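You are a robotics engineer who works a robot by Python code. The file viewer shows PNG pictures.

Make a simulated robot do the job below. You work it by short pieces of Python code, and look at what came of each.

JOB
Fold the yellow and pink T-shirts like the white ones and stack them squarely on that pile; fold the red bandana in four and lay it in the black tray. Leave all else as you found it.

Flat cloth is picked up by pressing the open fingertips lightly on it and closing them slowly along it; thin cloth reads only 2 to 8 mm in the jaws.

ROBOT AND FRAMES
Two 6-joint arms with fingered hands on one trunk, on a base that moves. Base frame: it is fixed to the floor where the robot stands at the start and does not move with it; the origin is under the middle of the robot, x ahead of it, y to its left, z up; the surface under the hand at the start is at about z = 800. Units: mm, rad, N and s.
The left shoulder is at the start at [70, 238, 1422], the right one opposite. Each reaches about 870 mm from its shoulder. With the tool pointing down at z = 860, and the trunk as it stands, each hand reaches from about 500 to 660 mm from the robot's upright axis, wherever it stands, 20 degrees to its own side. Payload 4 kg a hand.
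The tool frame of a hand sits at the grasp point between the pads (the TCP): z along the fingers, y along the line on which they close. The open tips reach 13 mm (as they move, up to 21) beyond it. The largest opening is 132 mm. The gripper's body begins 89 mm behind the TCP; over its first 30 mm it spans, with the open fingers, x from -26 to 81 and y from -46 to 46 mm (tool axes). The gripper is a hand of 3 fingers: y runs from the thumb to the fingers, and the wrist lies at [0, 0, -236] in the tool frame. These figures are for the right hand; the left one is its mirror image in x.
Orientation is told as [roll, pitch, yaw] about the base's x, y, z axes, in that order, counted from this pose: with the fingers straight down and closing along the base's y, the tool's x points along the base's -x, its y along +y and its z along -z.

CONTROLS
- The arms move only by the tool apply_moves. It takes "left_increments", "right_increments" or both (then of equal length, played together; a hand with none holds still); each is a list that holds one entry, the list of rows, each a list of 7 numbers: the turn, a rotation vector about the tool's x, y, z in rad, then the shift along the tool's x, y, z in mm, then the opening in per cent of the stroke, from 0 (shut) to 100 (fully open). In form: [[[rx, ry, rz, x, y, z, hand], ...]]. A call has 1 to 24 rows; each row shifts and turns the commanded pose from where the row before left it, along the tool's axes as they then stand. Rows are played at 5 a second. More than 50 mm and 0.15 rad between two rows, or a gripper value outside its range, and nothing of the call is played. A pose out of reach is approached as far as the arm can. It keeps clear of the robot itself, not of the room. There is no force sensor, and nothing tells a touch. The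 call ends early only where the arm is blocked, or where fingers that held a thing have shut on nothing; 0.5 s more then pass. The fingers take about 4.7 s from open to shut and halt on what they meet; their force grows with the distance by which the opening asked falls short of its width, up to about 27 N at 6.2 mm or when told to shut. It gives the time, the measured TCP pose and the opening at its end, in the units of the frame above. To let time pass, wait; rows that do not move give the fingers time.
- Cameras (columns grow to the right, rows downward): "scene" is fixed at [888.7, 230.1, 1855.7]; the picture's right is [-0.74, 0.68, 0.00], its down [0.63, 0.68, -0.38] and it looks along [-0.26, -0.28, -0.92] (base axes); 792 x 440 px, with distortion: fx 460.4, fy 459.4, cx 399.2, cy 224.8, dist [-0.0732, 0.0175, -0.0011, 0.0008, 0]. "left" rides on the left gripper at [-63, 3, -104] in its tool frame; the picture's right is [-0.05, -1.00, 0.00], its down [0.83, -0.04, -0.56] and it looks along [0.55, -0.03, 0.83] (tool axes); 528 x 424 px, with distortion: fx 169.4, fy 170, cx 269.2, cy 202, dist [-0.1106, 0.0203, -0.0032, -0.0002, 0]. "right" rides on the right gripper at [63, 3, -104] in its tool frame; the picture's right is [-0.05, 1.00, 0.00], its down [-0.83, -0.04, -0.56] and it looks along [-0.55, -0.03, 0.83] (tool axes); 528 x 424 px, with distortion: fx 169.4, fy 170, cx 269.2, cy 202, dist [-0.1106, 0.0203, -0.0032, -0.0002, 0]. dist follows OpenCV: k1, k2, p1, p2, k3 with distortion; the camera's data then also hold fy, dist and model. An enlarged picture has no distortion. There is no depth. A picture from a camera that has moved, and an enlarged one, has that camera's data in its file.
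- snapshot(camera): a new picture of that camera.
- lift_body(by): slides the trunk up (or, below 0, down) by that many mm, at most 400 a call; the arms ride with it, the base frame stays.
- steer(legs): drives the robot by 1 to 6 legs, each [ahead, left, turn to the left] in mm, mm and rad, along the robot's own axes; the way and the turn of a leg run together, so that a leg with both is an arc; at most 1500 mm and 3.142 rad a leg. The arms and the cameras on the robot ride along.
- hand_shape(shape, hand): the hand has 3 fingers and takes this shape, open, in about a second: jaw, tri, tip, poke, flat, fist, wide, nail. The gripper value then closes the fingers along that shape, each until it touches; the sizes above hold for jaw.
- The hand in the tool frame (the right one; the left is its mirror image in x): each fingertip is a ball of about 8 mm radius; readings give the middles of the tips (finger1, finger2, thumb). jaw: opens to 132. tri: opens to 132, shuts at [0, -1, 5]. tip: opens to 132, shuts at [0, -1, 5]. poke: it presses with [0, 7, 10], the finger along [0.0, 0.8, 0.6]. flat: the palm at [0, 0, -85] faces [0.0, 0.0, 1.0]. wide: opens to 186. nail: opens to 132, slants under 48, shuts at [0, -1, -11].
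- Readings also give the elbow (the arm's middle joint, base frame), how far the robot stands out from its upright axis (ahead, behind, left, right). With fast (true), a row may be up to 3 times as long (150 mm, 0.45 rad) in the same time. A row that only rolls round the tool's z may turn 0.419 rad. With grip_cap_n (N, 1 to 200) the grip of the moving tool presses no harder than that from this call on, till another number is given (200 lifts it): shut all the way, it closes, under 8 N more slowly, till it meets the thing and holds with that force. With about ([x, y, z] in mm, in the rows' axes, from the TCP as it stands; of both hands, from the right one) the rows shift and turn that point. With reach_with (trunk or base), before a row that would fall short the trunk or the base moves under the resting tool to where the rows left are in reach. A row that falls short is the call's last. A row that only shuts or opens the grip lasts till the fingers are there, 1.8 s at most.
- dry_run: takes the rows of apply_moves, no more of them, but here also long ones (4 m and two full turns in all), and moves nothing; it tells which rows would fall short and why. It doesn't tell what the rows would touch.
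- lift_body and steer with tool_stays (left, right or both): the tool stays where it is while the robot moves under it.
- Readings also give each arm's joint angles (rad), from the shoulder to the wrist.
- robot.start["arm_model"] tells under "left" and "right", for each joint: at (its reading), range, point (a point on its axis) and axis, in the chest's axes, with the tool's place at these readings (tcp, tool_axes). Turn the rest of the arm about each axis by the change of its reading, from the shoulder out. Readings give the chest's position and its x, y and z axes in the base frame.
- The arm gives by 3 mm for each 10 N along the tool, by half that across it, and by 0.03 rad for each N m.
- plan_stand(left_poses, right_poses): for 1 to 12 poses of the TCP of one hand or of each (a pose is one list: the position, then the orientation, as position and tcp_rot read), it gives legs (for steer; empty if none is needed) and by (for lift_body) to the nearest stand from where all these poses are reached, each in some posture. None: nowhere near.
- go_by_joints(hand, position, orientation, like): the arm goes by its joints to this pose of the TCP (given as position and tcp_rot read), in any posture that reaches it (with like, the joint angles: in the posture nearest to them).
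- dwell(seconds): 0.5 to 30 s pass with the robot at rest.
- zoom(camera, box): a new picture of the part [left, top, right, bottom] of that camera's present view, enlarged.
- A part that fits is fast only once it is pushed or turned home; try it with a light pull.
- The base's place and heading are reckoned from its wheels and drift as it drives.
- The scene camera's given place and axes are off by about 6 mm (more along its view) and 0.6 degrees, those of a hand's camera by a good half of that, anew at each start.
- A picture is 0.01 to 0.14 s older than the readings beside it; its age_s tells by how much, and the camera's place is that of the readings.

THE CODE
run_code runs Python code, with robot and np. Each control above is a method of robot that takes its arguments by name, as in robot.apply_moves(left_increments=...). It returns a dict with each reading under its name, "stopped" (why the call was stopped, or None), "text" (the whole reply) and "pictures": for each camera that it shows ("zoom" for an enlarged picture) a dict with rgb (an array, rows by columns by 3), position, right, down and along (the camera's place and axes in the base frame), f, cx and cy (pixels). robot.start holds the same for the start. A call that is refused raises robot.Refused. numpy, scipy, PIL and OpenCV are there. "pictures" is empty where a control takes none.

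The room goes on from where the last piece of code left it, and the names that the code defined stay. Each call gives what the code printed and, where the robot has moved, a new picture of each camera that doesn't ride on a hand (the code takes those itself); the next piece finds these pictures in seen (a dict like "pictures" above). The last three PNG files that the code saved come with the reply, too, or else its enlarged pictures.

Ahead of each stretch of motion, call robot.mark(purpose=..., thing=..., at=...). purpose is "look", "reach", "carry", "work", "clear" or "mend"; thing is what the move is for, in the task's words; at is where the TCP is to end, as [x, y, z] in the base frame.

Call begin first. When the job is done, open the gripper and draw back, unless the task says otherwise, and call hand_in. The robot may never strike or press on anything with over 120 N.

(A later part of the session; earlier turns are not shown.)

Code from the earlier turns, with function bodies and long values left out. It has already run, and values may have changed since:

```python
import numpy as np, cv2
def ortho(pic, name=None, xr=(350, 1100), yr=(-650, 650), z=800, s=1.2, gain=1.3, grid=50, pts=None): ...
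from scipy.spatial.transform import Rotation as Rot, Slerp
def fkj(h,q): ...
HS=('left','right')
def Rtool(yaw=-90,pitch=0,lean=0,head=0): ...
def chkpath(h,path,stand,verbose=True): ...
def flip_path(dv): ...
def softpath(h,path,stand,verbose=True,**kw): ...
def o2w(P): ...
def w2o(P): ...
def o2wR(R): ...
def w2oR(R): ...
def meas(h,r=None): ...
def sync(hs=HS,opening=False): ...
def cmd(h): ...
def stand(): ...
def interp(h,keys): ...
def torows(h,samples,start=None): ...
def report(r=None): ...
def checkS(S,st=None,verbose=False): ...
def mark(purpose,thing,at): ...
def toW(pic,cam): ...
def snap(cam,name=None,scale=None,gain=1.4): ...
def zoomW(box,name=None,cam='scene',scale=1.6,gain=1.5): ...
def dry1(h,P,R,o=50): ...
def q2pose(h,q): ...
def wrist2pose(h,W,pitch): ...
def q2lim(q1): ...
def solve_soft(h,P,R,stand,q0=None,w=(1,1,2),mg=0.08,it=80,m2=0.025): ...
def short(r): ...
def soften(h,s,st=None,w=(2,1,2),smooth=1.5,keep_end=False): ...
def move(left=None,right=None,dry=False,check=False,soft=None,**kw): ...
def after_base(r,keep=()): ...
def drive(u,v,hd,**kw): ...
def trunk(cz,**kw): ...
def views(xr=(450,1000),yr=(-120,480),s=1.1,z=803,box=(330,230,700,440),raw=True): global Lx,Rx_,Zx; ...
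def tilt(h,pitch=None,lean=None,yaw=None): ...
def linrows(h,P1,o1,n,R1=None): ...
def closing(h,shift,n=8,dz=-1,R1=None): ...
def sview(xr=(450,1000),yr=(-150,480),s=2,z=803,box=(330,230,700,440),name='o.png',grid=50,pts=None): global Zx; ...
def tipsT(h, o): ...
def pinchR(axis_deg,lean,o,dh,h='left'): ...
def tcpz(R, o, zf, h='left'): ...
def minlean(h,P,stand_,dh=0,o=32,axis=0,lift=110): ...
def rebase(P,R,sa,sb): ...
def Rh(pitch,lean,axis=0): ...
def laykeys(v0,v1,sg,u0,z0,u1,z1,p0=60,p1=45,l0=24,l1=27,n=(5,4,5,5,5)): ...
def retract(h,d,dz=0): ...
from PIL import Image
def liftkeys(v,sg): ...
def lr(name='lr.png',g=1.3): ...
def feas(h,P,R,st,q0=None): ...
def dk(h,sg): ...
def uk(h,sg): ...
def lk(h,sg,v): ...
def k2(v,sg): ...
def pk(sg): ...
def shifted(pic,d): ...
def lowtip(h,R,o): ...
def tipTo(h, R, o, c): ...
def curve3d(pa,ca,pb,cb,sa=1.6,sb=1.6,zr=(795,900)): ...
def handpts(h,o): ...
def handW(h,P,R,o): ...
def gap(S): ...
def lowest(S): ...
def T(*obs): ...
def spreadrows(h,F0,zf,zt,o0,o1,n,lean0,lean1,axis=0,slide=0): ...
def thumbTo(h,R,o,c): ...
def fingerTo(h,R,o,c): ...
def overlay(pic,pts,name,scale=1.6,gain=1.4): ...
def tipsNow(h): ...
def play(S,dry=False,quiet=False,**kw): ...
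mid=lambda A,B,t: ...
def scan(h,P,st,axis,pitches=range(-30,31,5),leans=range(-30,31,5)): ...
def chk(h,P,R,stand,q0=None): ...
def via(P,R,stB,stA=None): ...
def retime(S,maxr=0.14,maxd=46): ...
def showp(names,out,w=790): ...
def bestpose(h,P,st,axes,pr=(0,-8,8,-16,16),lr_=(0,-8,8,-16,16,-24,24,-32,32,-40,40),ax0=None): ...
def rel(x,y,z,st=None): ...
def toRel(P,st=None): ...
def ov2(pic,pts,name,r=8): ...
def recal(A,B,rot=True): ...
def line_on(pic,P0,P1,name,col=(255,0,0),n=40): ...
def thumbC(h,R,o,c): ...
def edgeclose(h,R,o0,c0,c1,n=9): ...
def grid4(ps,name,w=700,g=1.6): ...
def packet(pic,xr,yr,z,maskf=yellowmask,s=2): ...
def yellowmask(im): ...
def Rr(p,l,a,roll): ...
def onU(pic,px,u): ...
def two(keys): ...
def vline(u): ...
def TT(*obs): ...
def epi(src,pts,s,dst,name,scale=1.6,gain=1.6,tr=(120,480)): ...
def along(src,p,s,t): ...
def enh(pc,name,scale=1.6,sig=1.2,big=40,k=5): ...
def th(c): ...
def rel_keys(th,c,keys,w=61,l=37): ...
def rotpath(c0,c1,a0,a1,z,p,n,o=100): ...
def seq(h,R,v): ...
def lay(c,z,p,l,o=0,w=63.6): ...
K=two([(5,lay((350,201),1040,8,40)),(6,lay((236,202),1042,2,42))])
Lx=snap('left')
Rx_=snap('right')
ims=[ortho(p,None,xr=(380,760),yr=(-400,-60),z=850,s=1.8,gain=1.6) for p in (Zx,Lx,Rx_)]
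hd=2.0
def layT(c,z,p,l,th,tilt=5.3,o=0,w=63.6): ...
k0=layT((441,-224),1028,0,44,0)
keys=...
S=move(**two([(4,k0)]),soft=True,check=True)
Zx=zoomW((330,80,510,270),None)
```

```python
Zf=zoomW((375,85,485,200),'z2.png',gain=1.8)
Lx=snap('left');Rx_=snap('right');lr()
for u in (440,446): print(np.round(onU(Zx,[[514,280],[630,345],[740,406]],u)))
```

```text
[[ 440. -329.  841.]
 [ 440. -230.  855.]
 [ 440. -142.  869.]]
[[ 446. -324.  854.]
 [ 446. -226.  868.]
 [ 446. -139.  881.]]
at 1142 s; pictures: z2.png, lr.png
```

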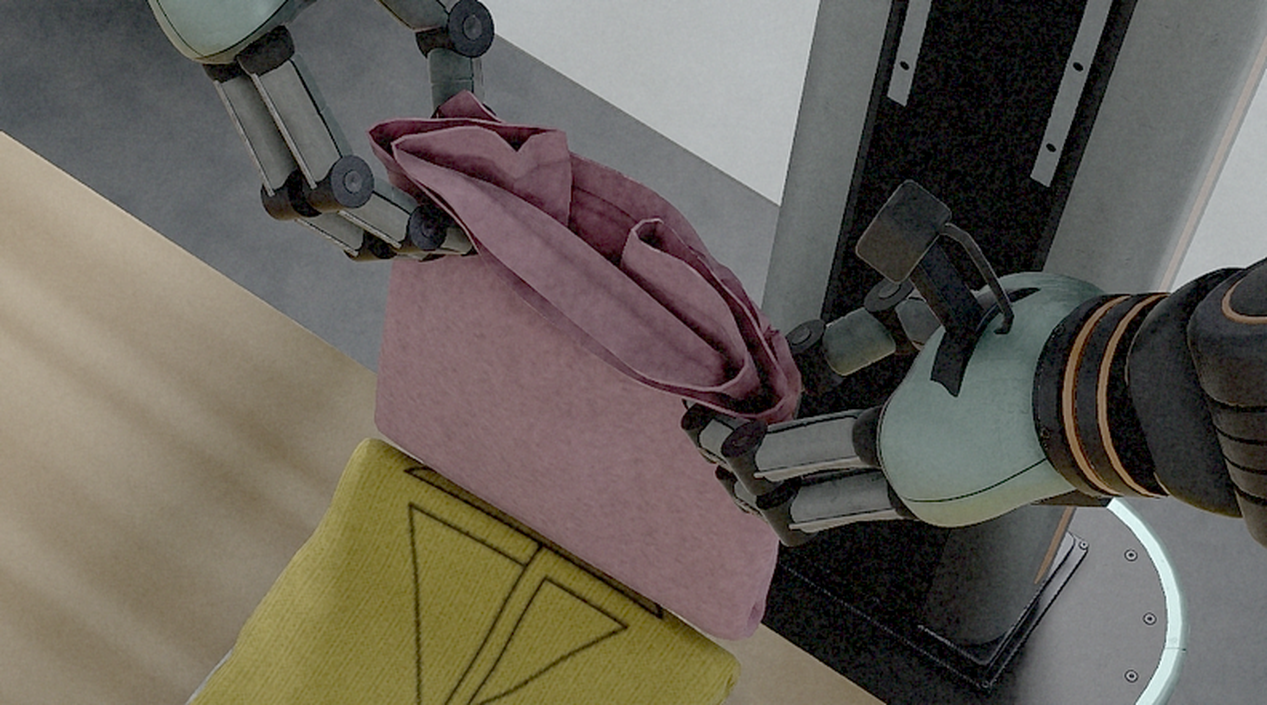

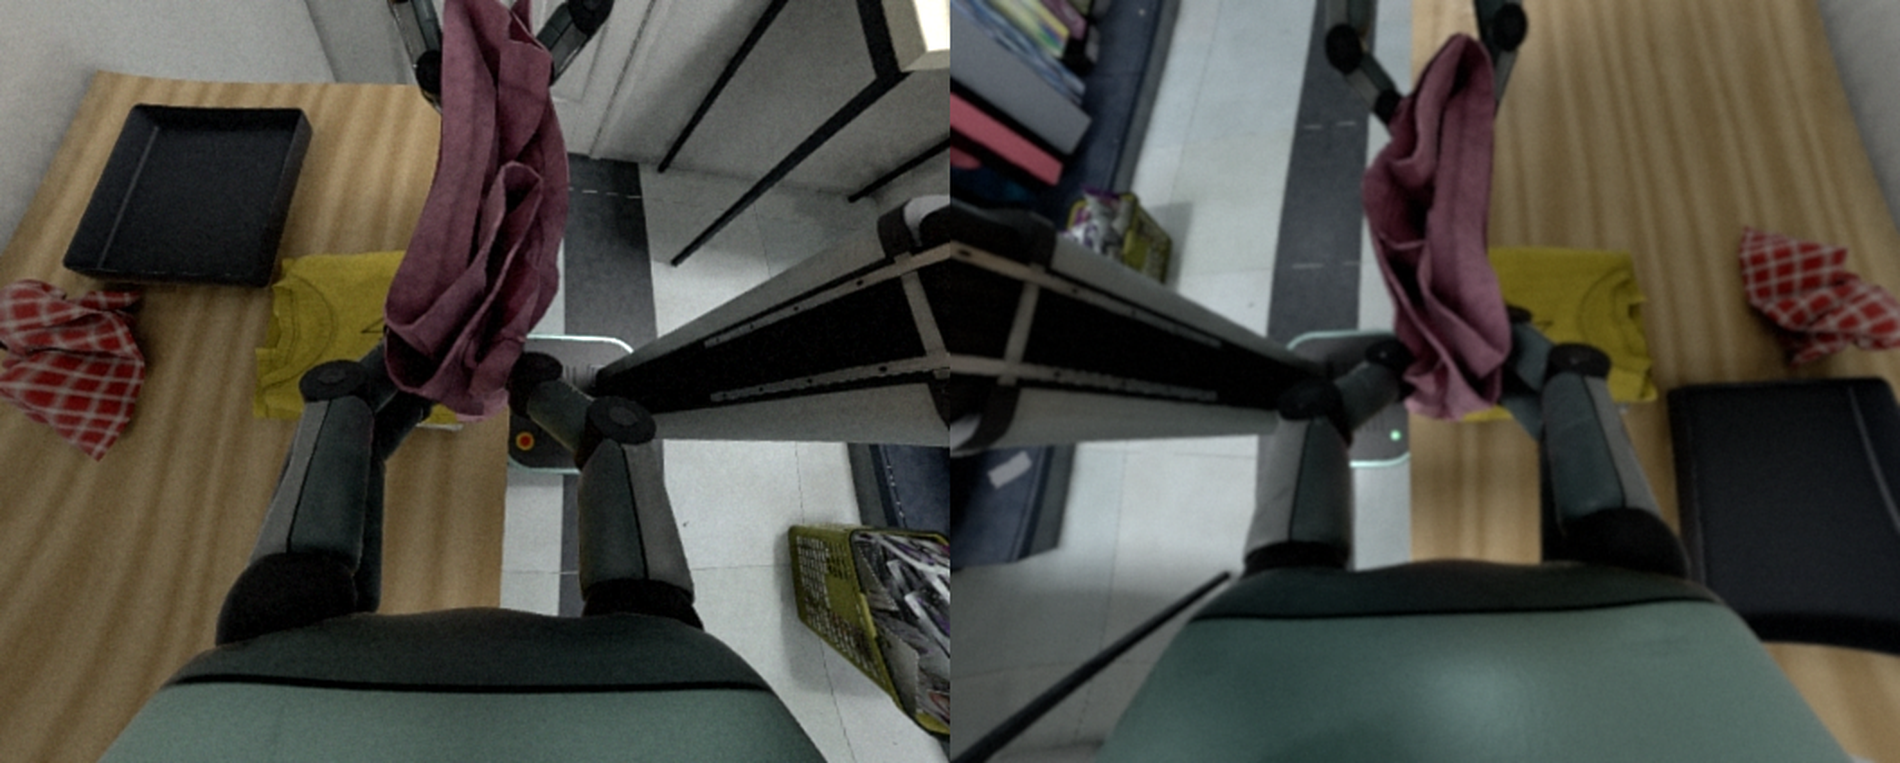

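```python
keys=[(4,layT((478,-222),1006,-2,44,10)),(4,layT((533,-220),971,-12,43,35))]
S=move(**two(keys),soft=True,check=True); print(gap(S)); play(S)
Zx=zoomW((320,100,500,280),'z1.png',gain=1.7)
Lx=snap('left');Rx_=snap('right');lr()
```

```text
left rows 8 max step 19.3 0.056 max dq 0.1 margin (np.float64(0.17), 7, [-0.01, 0.01, 0.0, 1.76, 0.84, -1.83, 0.3])
right rows 8 max step 20.9 0.053 max dq 0.11 margin (np.float64(0.03), 3, [-0.22, -0.13, 0.0, 2.14, 0.66, -1.9, 0.21])
[87, 87, 87, 87, 87, 87, 87, 87]
l [ 528.2 -158.   966.6] err [ 0.8 -1.2  0.4] rot [0. 0. 0.] open 0.0 tips [[-12.7, 11.8, 7.1], [12.2, 12.2, 6.0], [-0.5, -9.2, 4.9]]
r [ 540.2 -285.   974.4] err [ 1.6 -1.8 -1.4] rot [ 0.  0. -0.] open 0.0 tips [[12.2, 10.1, 6.0], [-11.2, 12.2, 5.3], [0.0, -9.0, 5.1]]
stand [ 149.6 -243.2    2.1 1420.2] t 1144.6 stopped None
at 1145 s; pictures: scene, z1.png, lr.png
```

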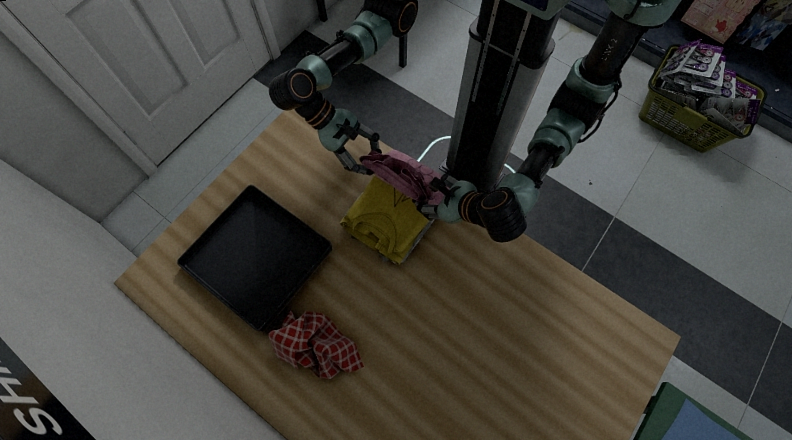

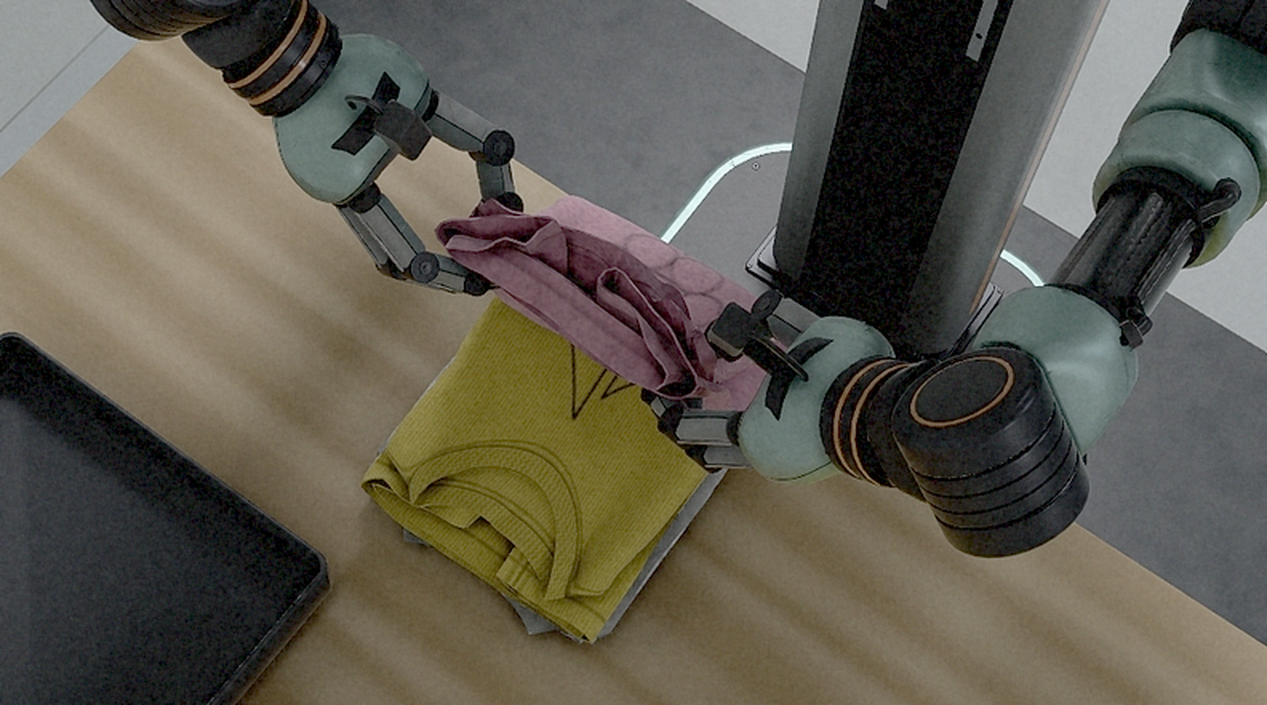

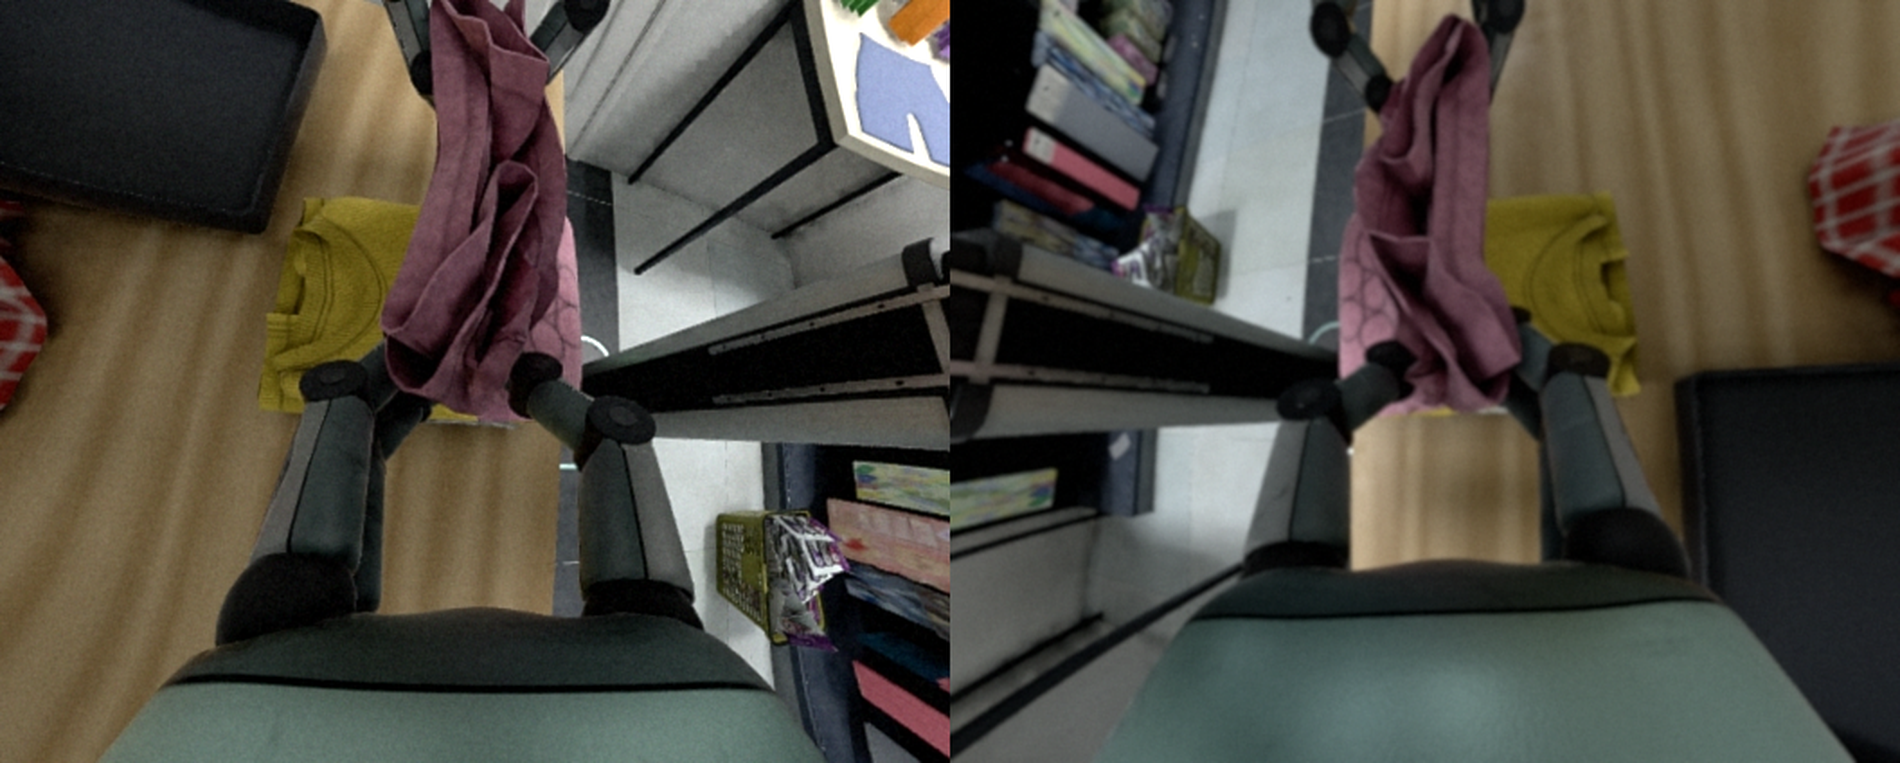

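```python
ims=[ortho(p,None,xr=(380,700),yr=(-380,-80),z=868,s=2.0,gain=1.6) for p in (Zx,Lx,Rx_)]
Image.fromarray(np.hstack(ims)).save('a.png')
TT((Zx,(570,195),1.6),(Lx,(568,218),1.8))
```

```text
[ 440. -313.  876.] [[-2.6, 3.4], [2.8, 0.1]]
at 1145 s; pictures: a.png
```

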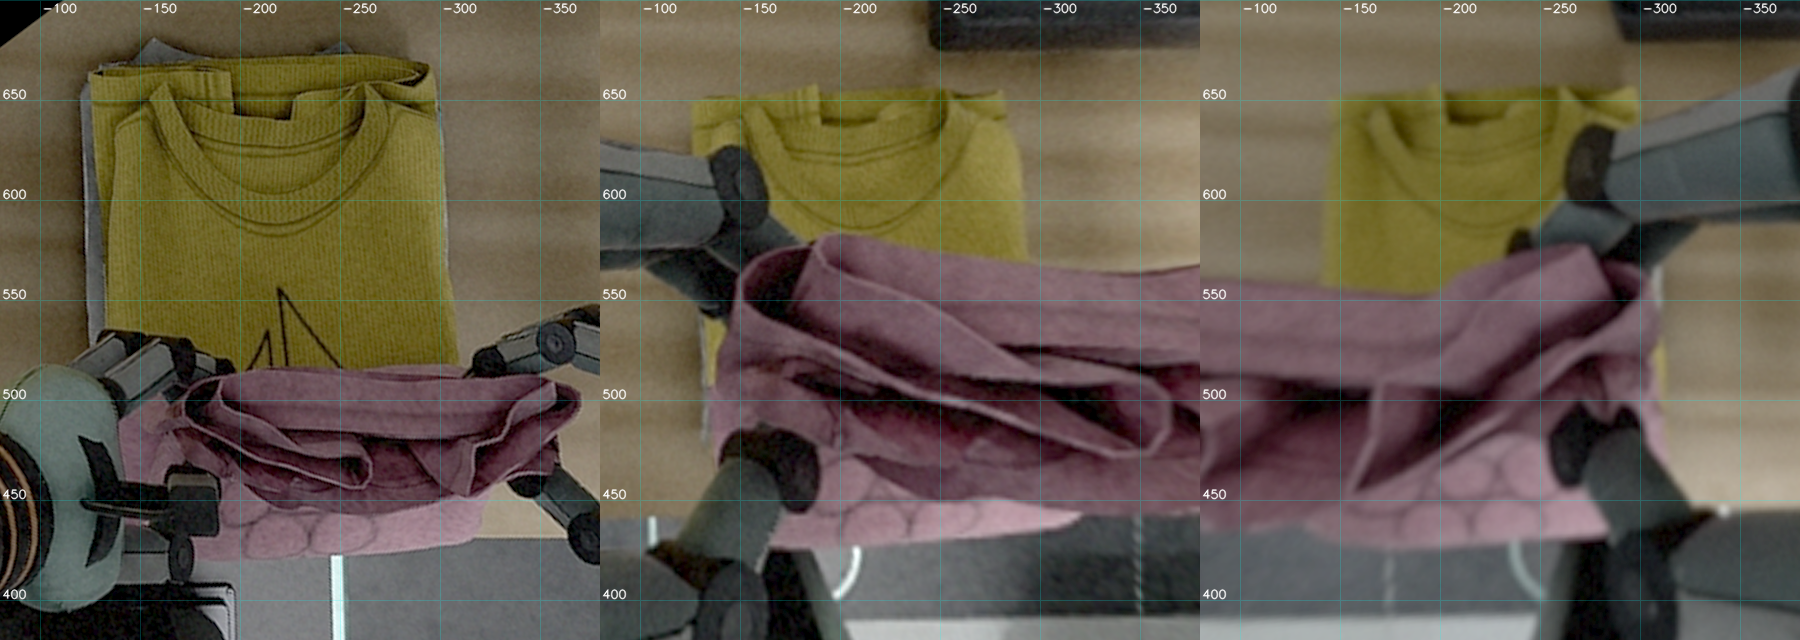

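```python
keys=[(3,layT((562,-219),972,-17,42,45,tilt=3.8)),(3,layT((586,-218),945,-25,41,58,tilt=3.8))]
S=move(**two(keys),soft=True,check=True); print(gap(S)); play(S)
Zx=zoomW((320,100,500,280),'z1.png',gain=1.7)
Lx=snap('left');Rx_=snap('right')
ims=[ortho(p,None,xr=(380,700),yr=(-380,-80),z=868,s=2.0,gain=1.6) for p in (Zx,Lx,Rx_)]
Image.fromarray(np.hstack(ims)).save('a.png')
```

```text
left rows 6 max step 14.9 0.057 max dq 0.12 margin (np.float64(0.1), 3, [0.19, -0.01, 0.0, 1.52, 0.8, -1.91, 0.36])
right rows 6 max step 15.7 0.057 max dq 0.13 margin (np.float64(0.09), 3, [0.22, -0.06, 0.0, 1.5, 0.75, -1.92, 0.34])
[87, 87, 87, 87, 87, 87]
l [ 580. -156.  943.] err [-0.2 -1.3  0.2] rot [0. 0. 0.] open 0.0 tips [[-12.7, 11.8, 7.1], [12.2, 12.2, 6.0], [-0.5, -9.2, 4.9]]
r [ 592.7 -282.9  945.5] err [ 0.9 -1.6 -1.7] rot [ 0.  0. -0.] open 0.0 tips [[12.2, 10.1, 6.0], [-11.2, 12.2, 5.3], [0.0, -9.0, 5.1]]
stand [ 149.6 -243.2    2.1 1420.2] t 1146.6 stopped None
at 1147 s; pictures: scene, z1.png, a.png
```

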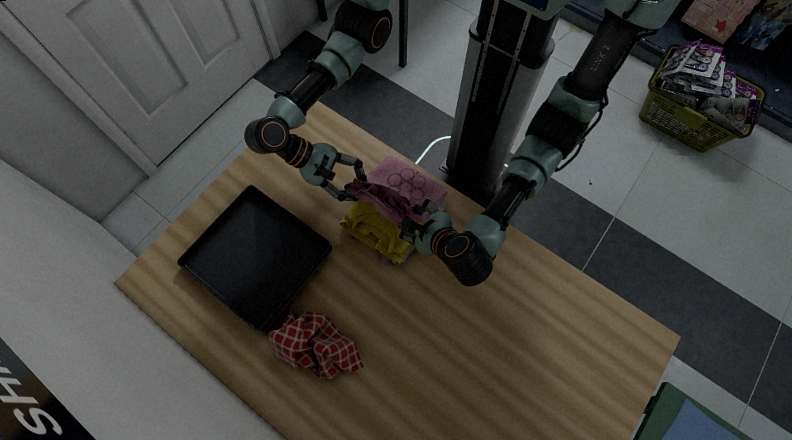

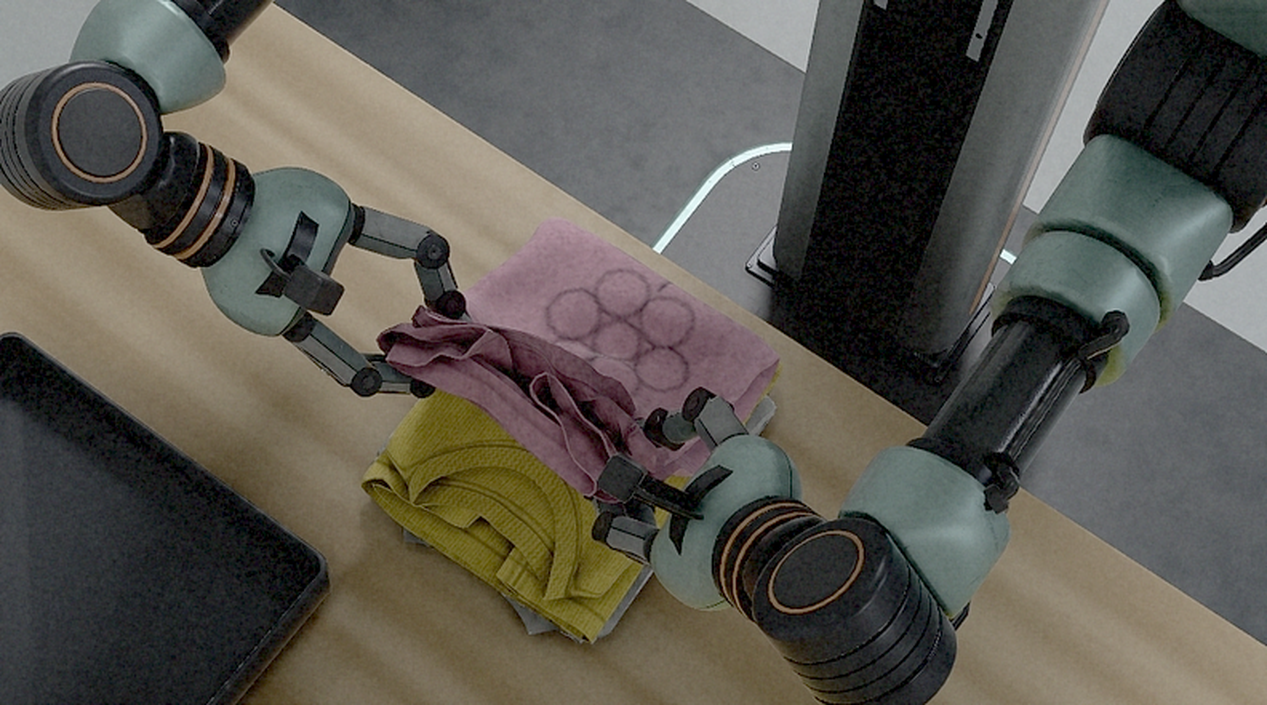

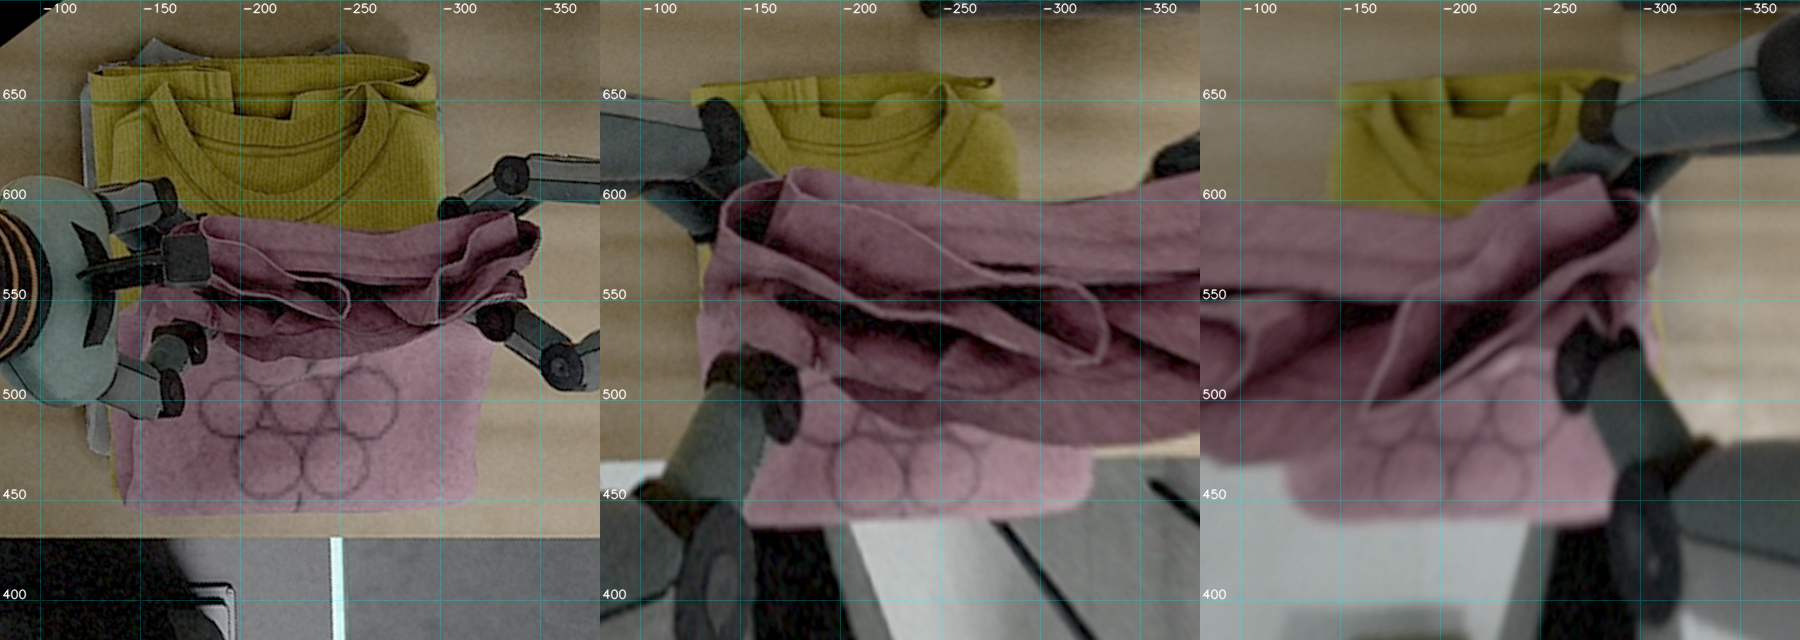

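```python
keys=[(2,layT((594,-217.5),921,-31,39,68,tilt=3.6)),(3,layT((598,-217),893,-38,38,78,tilt=3.4))]
S=move(**two(keys),soft=True,check=True); print(gap(S),lowest(S)); play(S)
Zx=zoomW((300,110,500,300),'z1.png',gain=1.7)
Lx=snap('left');Rx_=snap('right');lr()
a=ortho(Zx,'a.png',xr=(380,720),yr=(-400,-50),z=872,s=2.5,gain=1.6)
print(tipsNow('left'),tipsNow('right'))
```

```text
left rows 5 max step 13.7 0.062 max dq 0.15 margin (np.float64(0.11), 0, [0.33, -0.02, 0.0, 1.21, 0.76, -1.89, 0.33])
right rows 5 max step 14.5 0.069 max dq 0.18 margin (np.float64(0.1), 0, [0.38, -0.07, 0.0, 1.16, 0.69, -1.9, 0.31])
[87, 86, 86, 86, 86] {'left': [909, 896, 885, 874, 868], 'right': [913, 899, 887, 876, 870]}
l [ 593.2 -154.7  891.7] err [ 1.1 -1.  -0.5] rot [0.01 0.   0.  ] open 0.0 tips [[-12.7, 11.8, 7.1], [12.2, 12.2, 6.0], [-0.5, -9.2, 4.9]]
r [ 605.5 -282.2  892. ] err [ 1.6 -1.9 -1.8] rot [0. 0. 0.] open 0.0 tips [[12.2, 10.1, 6.0], [-11.2, 12.2, 5.3], [0.0, -9.0, 5.1]]
stand [ 149.6 -243.2    2.1 1420.2] t 1148.4 stopped None
[[ 604.8  -168.33  886.17]
 [ 594.88 -148.65  874.54]
 [ 584.04 -158.7   894.59]] [[ 614.27 -268.3   887.91]
 [ 608.59 -287.6   875.77]
 [ 595.75 -279.68  894.4 ]]
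at 1149 s; pictures: scene, z1.png, lr.png, a.png
```

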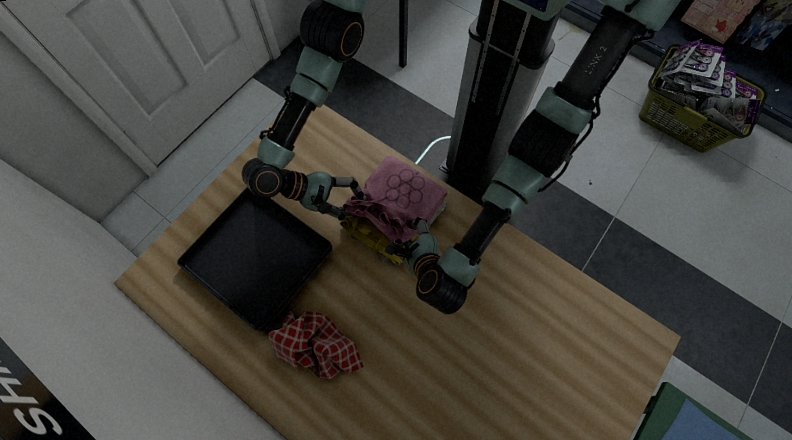

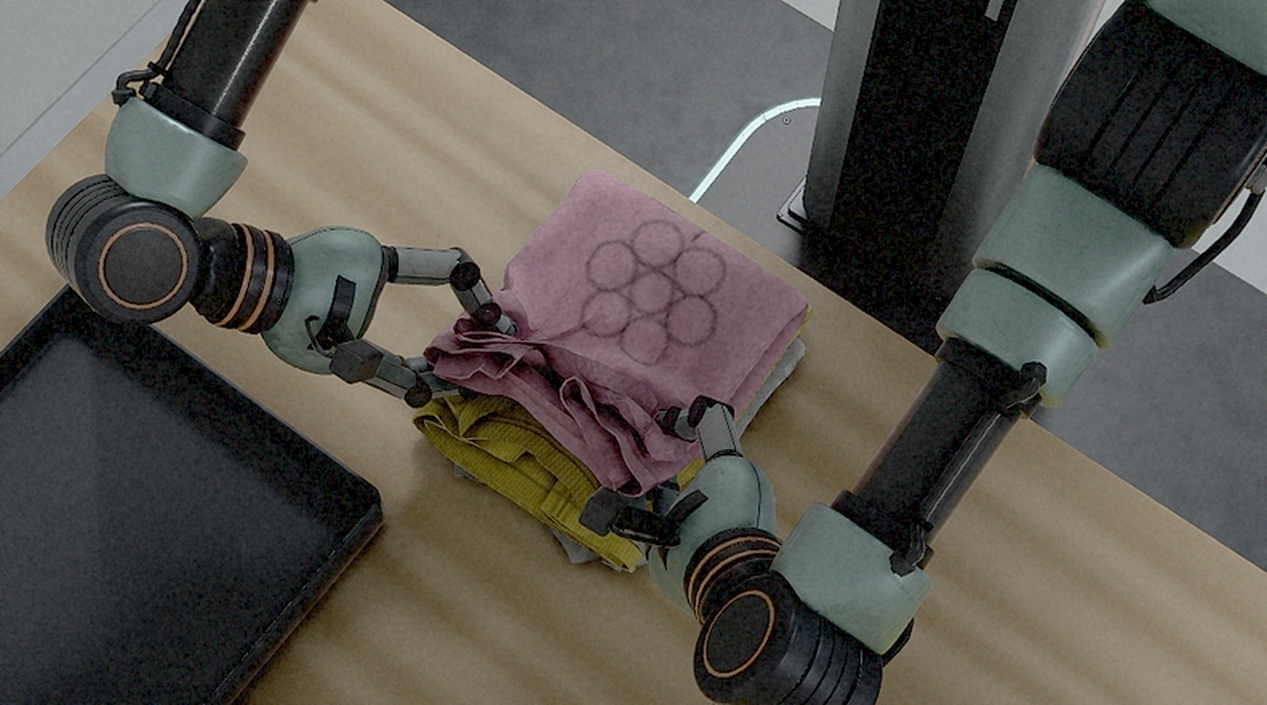

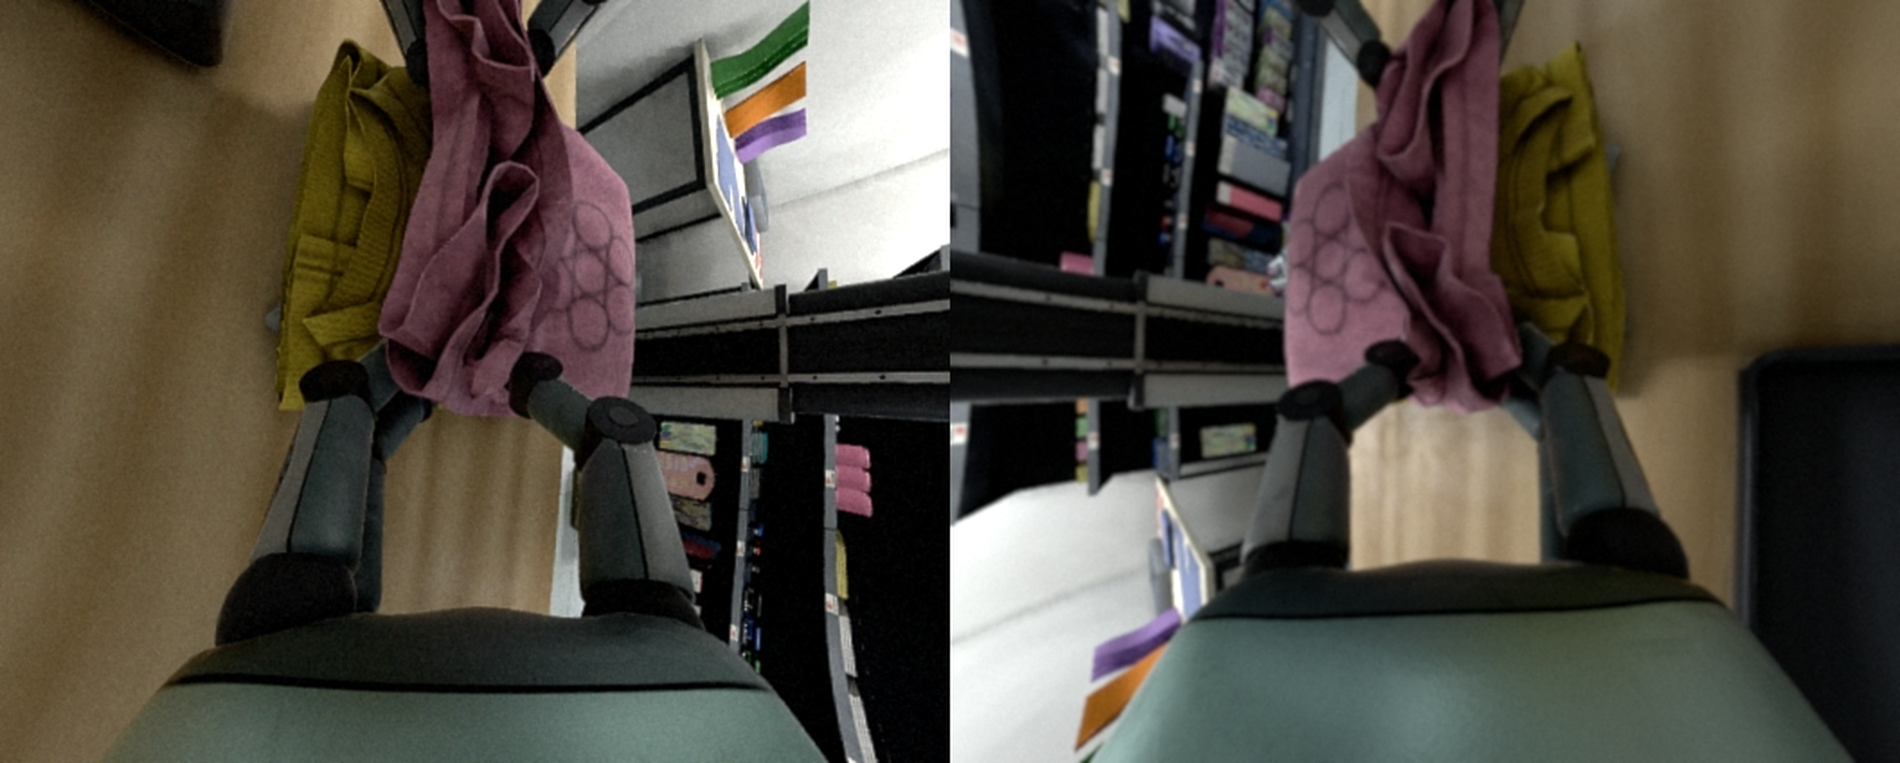

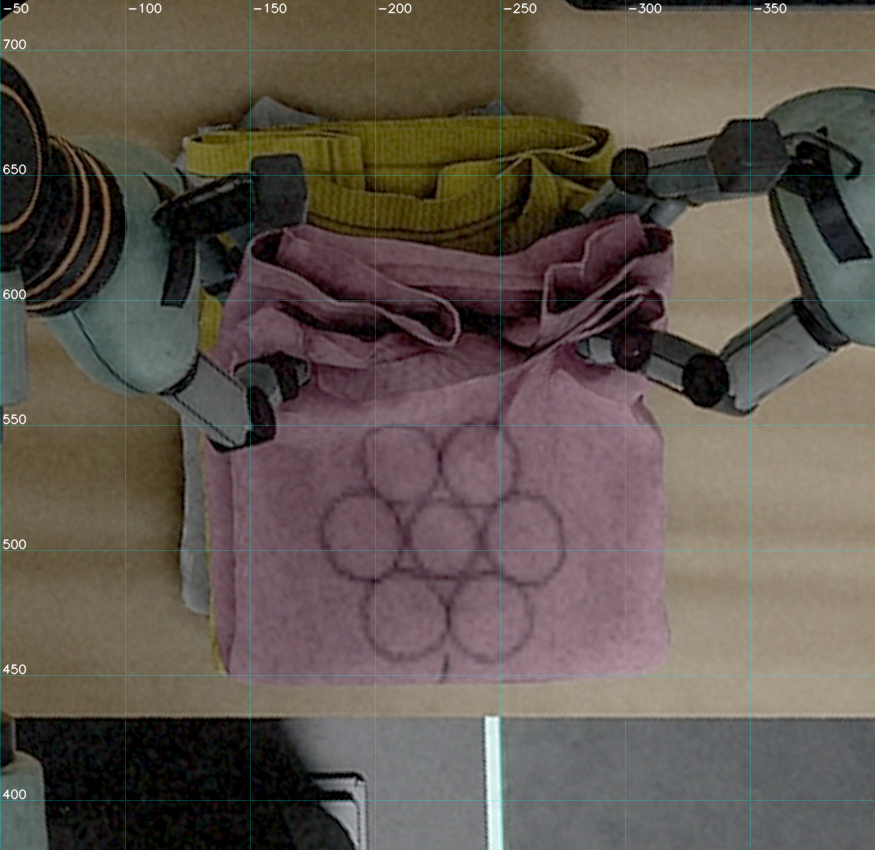

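```python
print(hd)
report()
```

```text
2.0
l [ 593.2 -154.7  891.7] err [ 1.1 -1.  -0.5] rot [0.01 0.   0.  ] open 0.0 tips [[-12.7, 11.8, 7.1], [12.2, 12.2, 6.0], [-0.5, -9.2, 4.9]]
r [ 605.5 -282.2  892. ] err [ 1.6 -1.9 -1.8] rot [0. 0. 0.] open 0.0 tips [[12.2, 10.1, 6.0], [-11.2, 12.2, 5.3], [0.0, -9.0, 5.1]]
stand [ 149.6 -243.2    2.1 1420.2] t 1148.4 stopped None
at 1149 s; pictures: none, as the robot has not moved
```

```python
views(xr=(400,760),yr=(-410,-50),s=1.9,z=880,box=(250,150,480,330))
lr()
print(tipsNow('left'),tipsNow('right'))
```

```text
[[ 604.8  -168.33  886.17]
 [ 594.88 -148.65  874.54]
 [ 584.04 -158.7   894.59]] [[ 614.27 -268.3   887.91]
 [ 608.59 -287.6   875.77]
 [ 595.75 -279.68  894.4 ]]
at 1149 s; pictures: z1.png, o.png, lr.png
```

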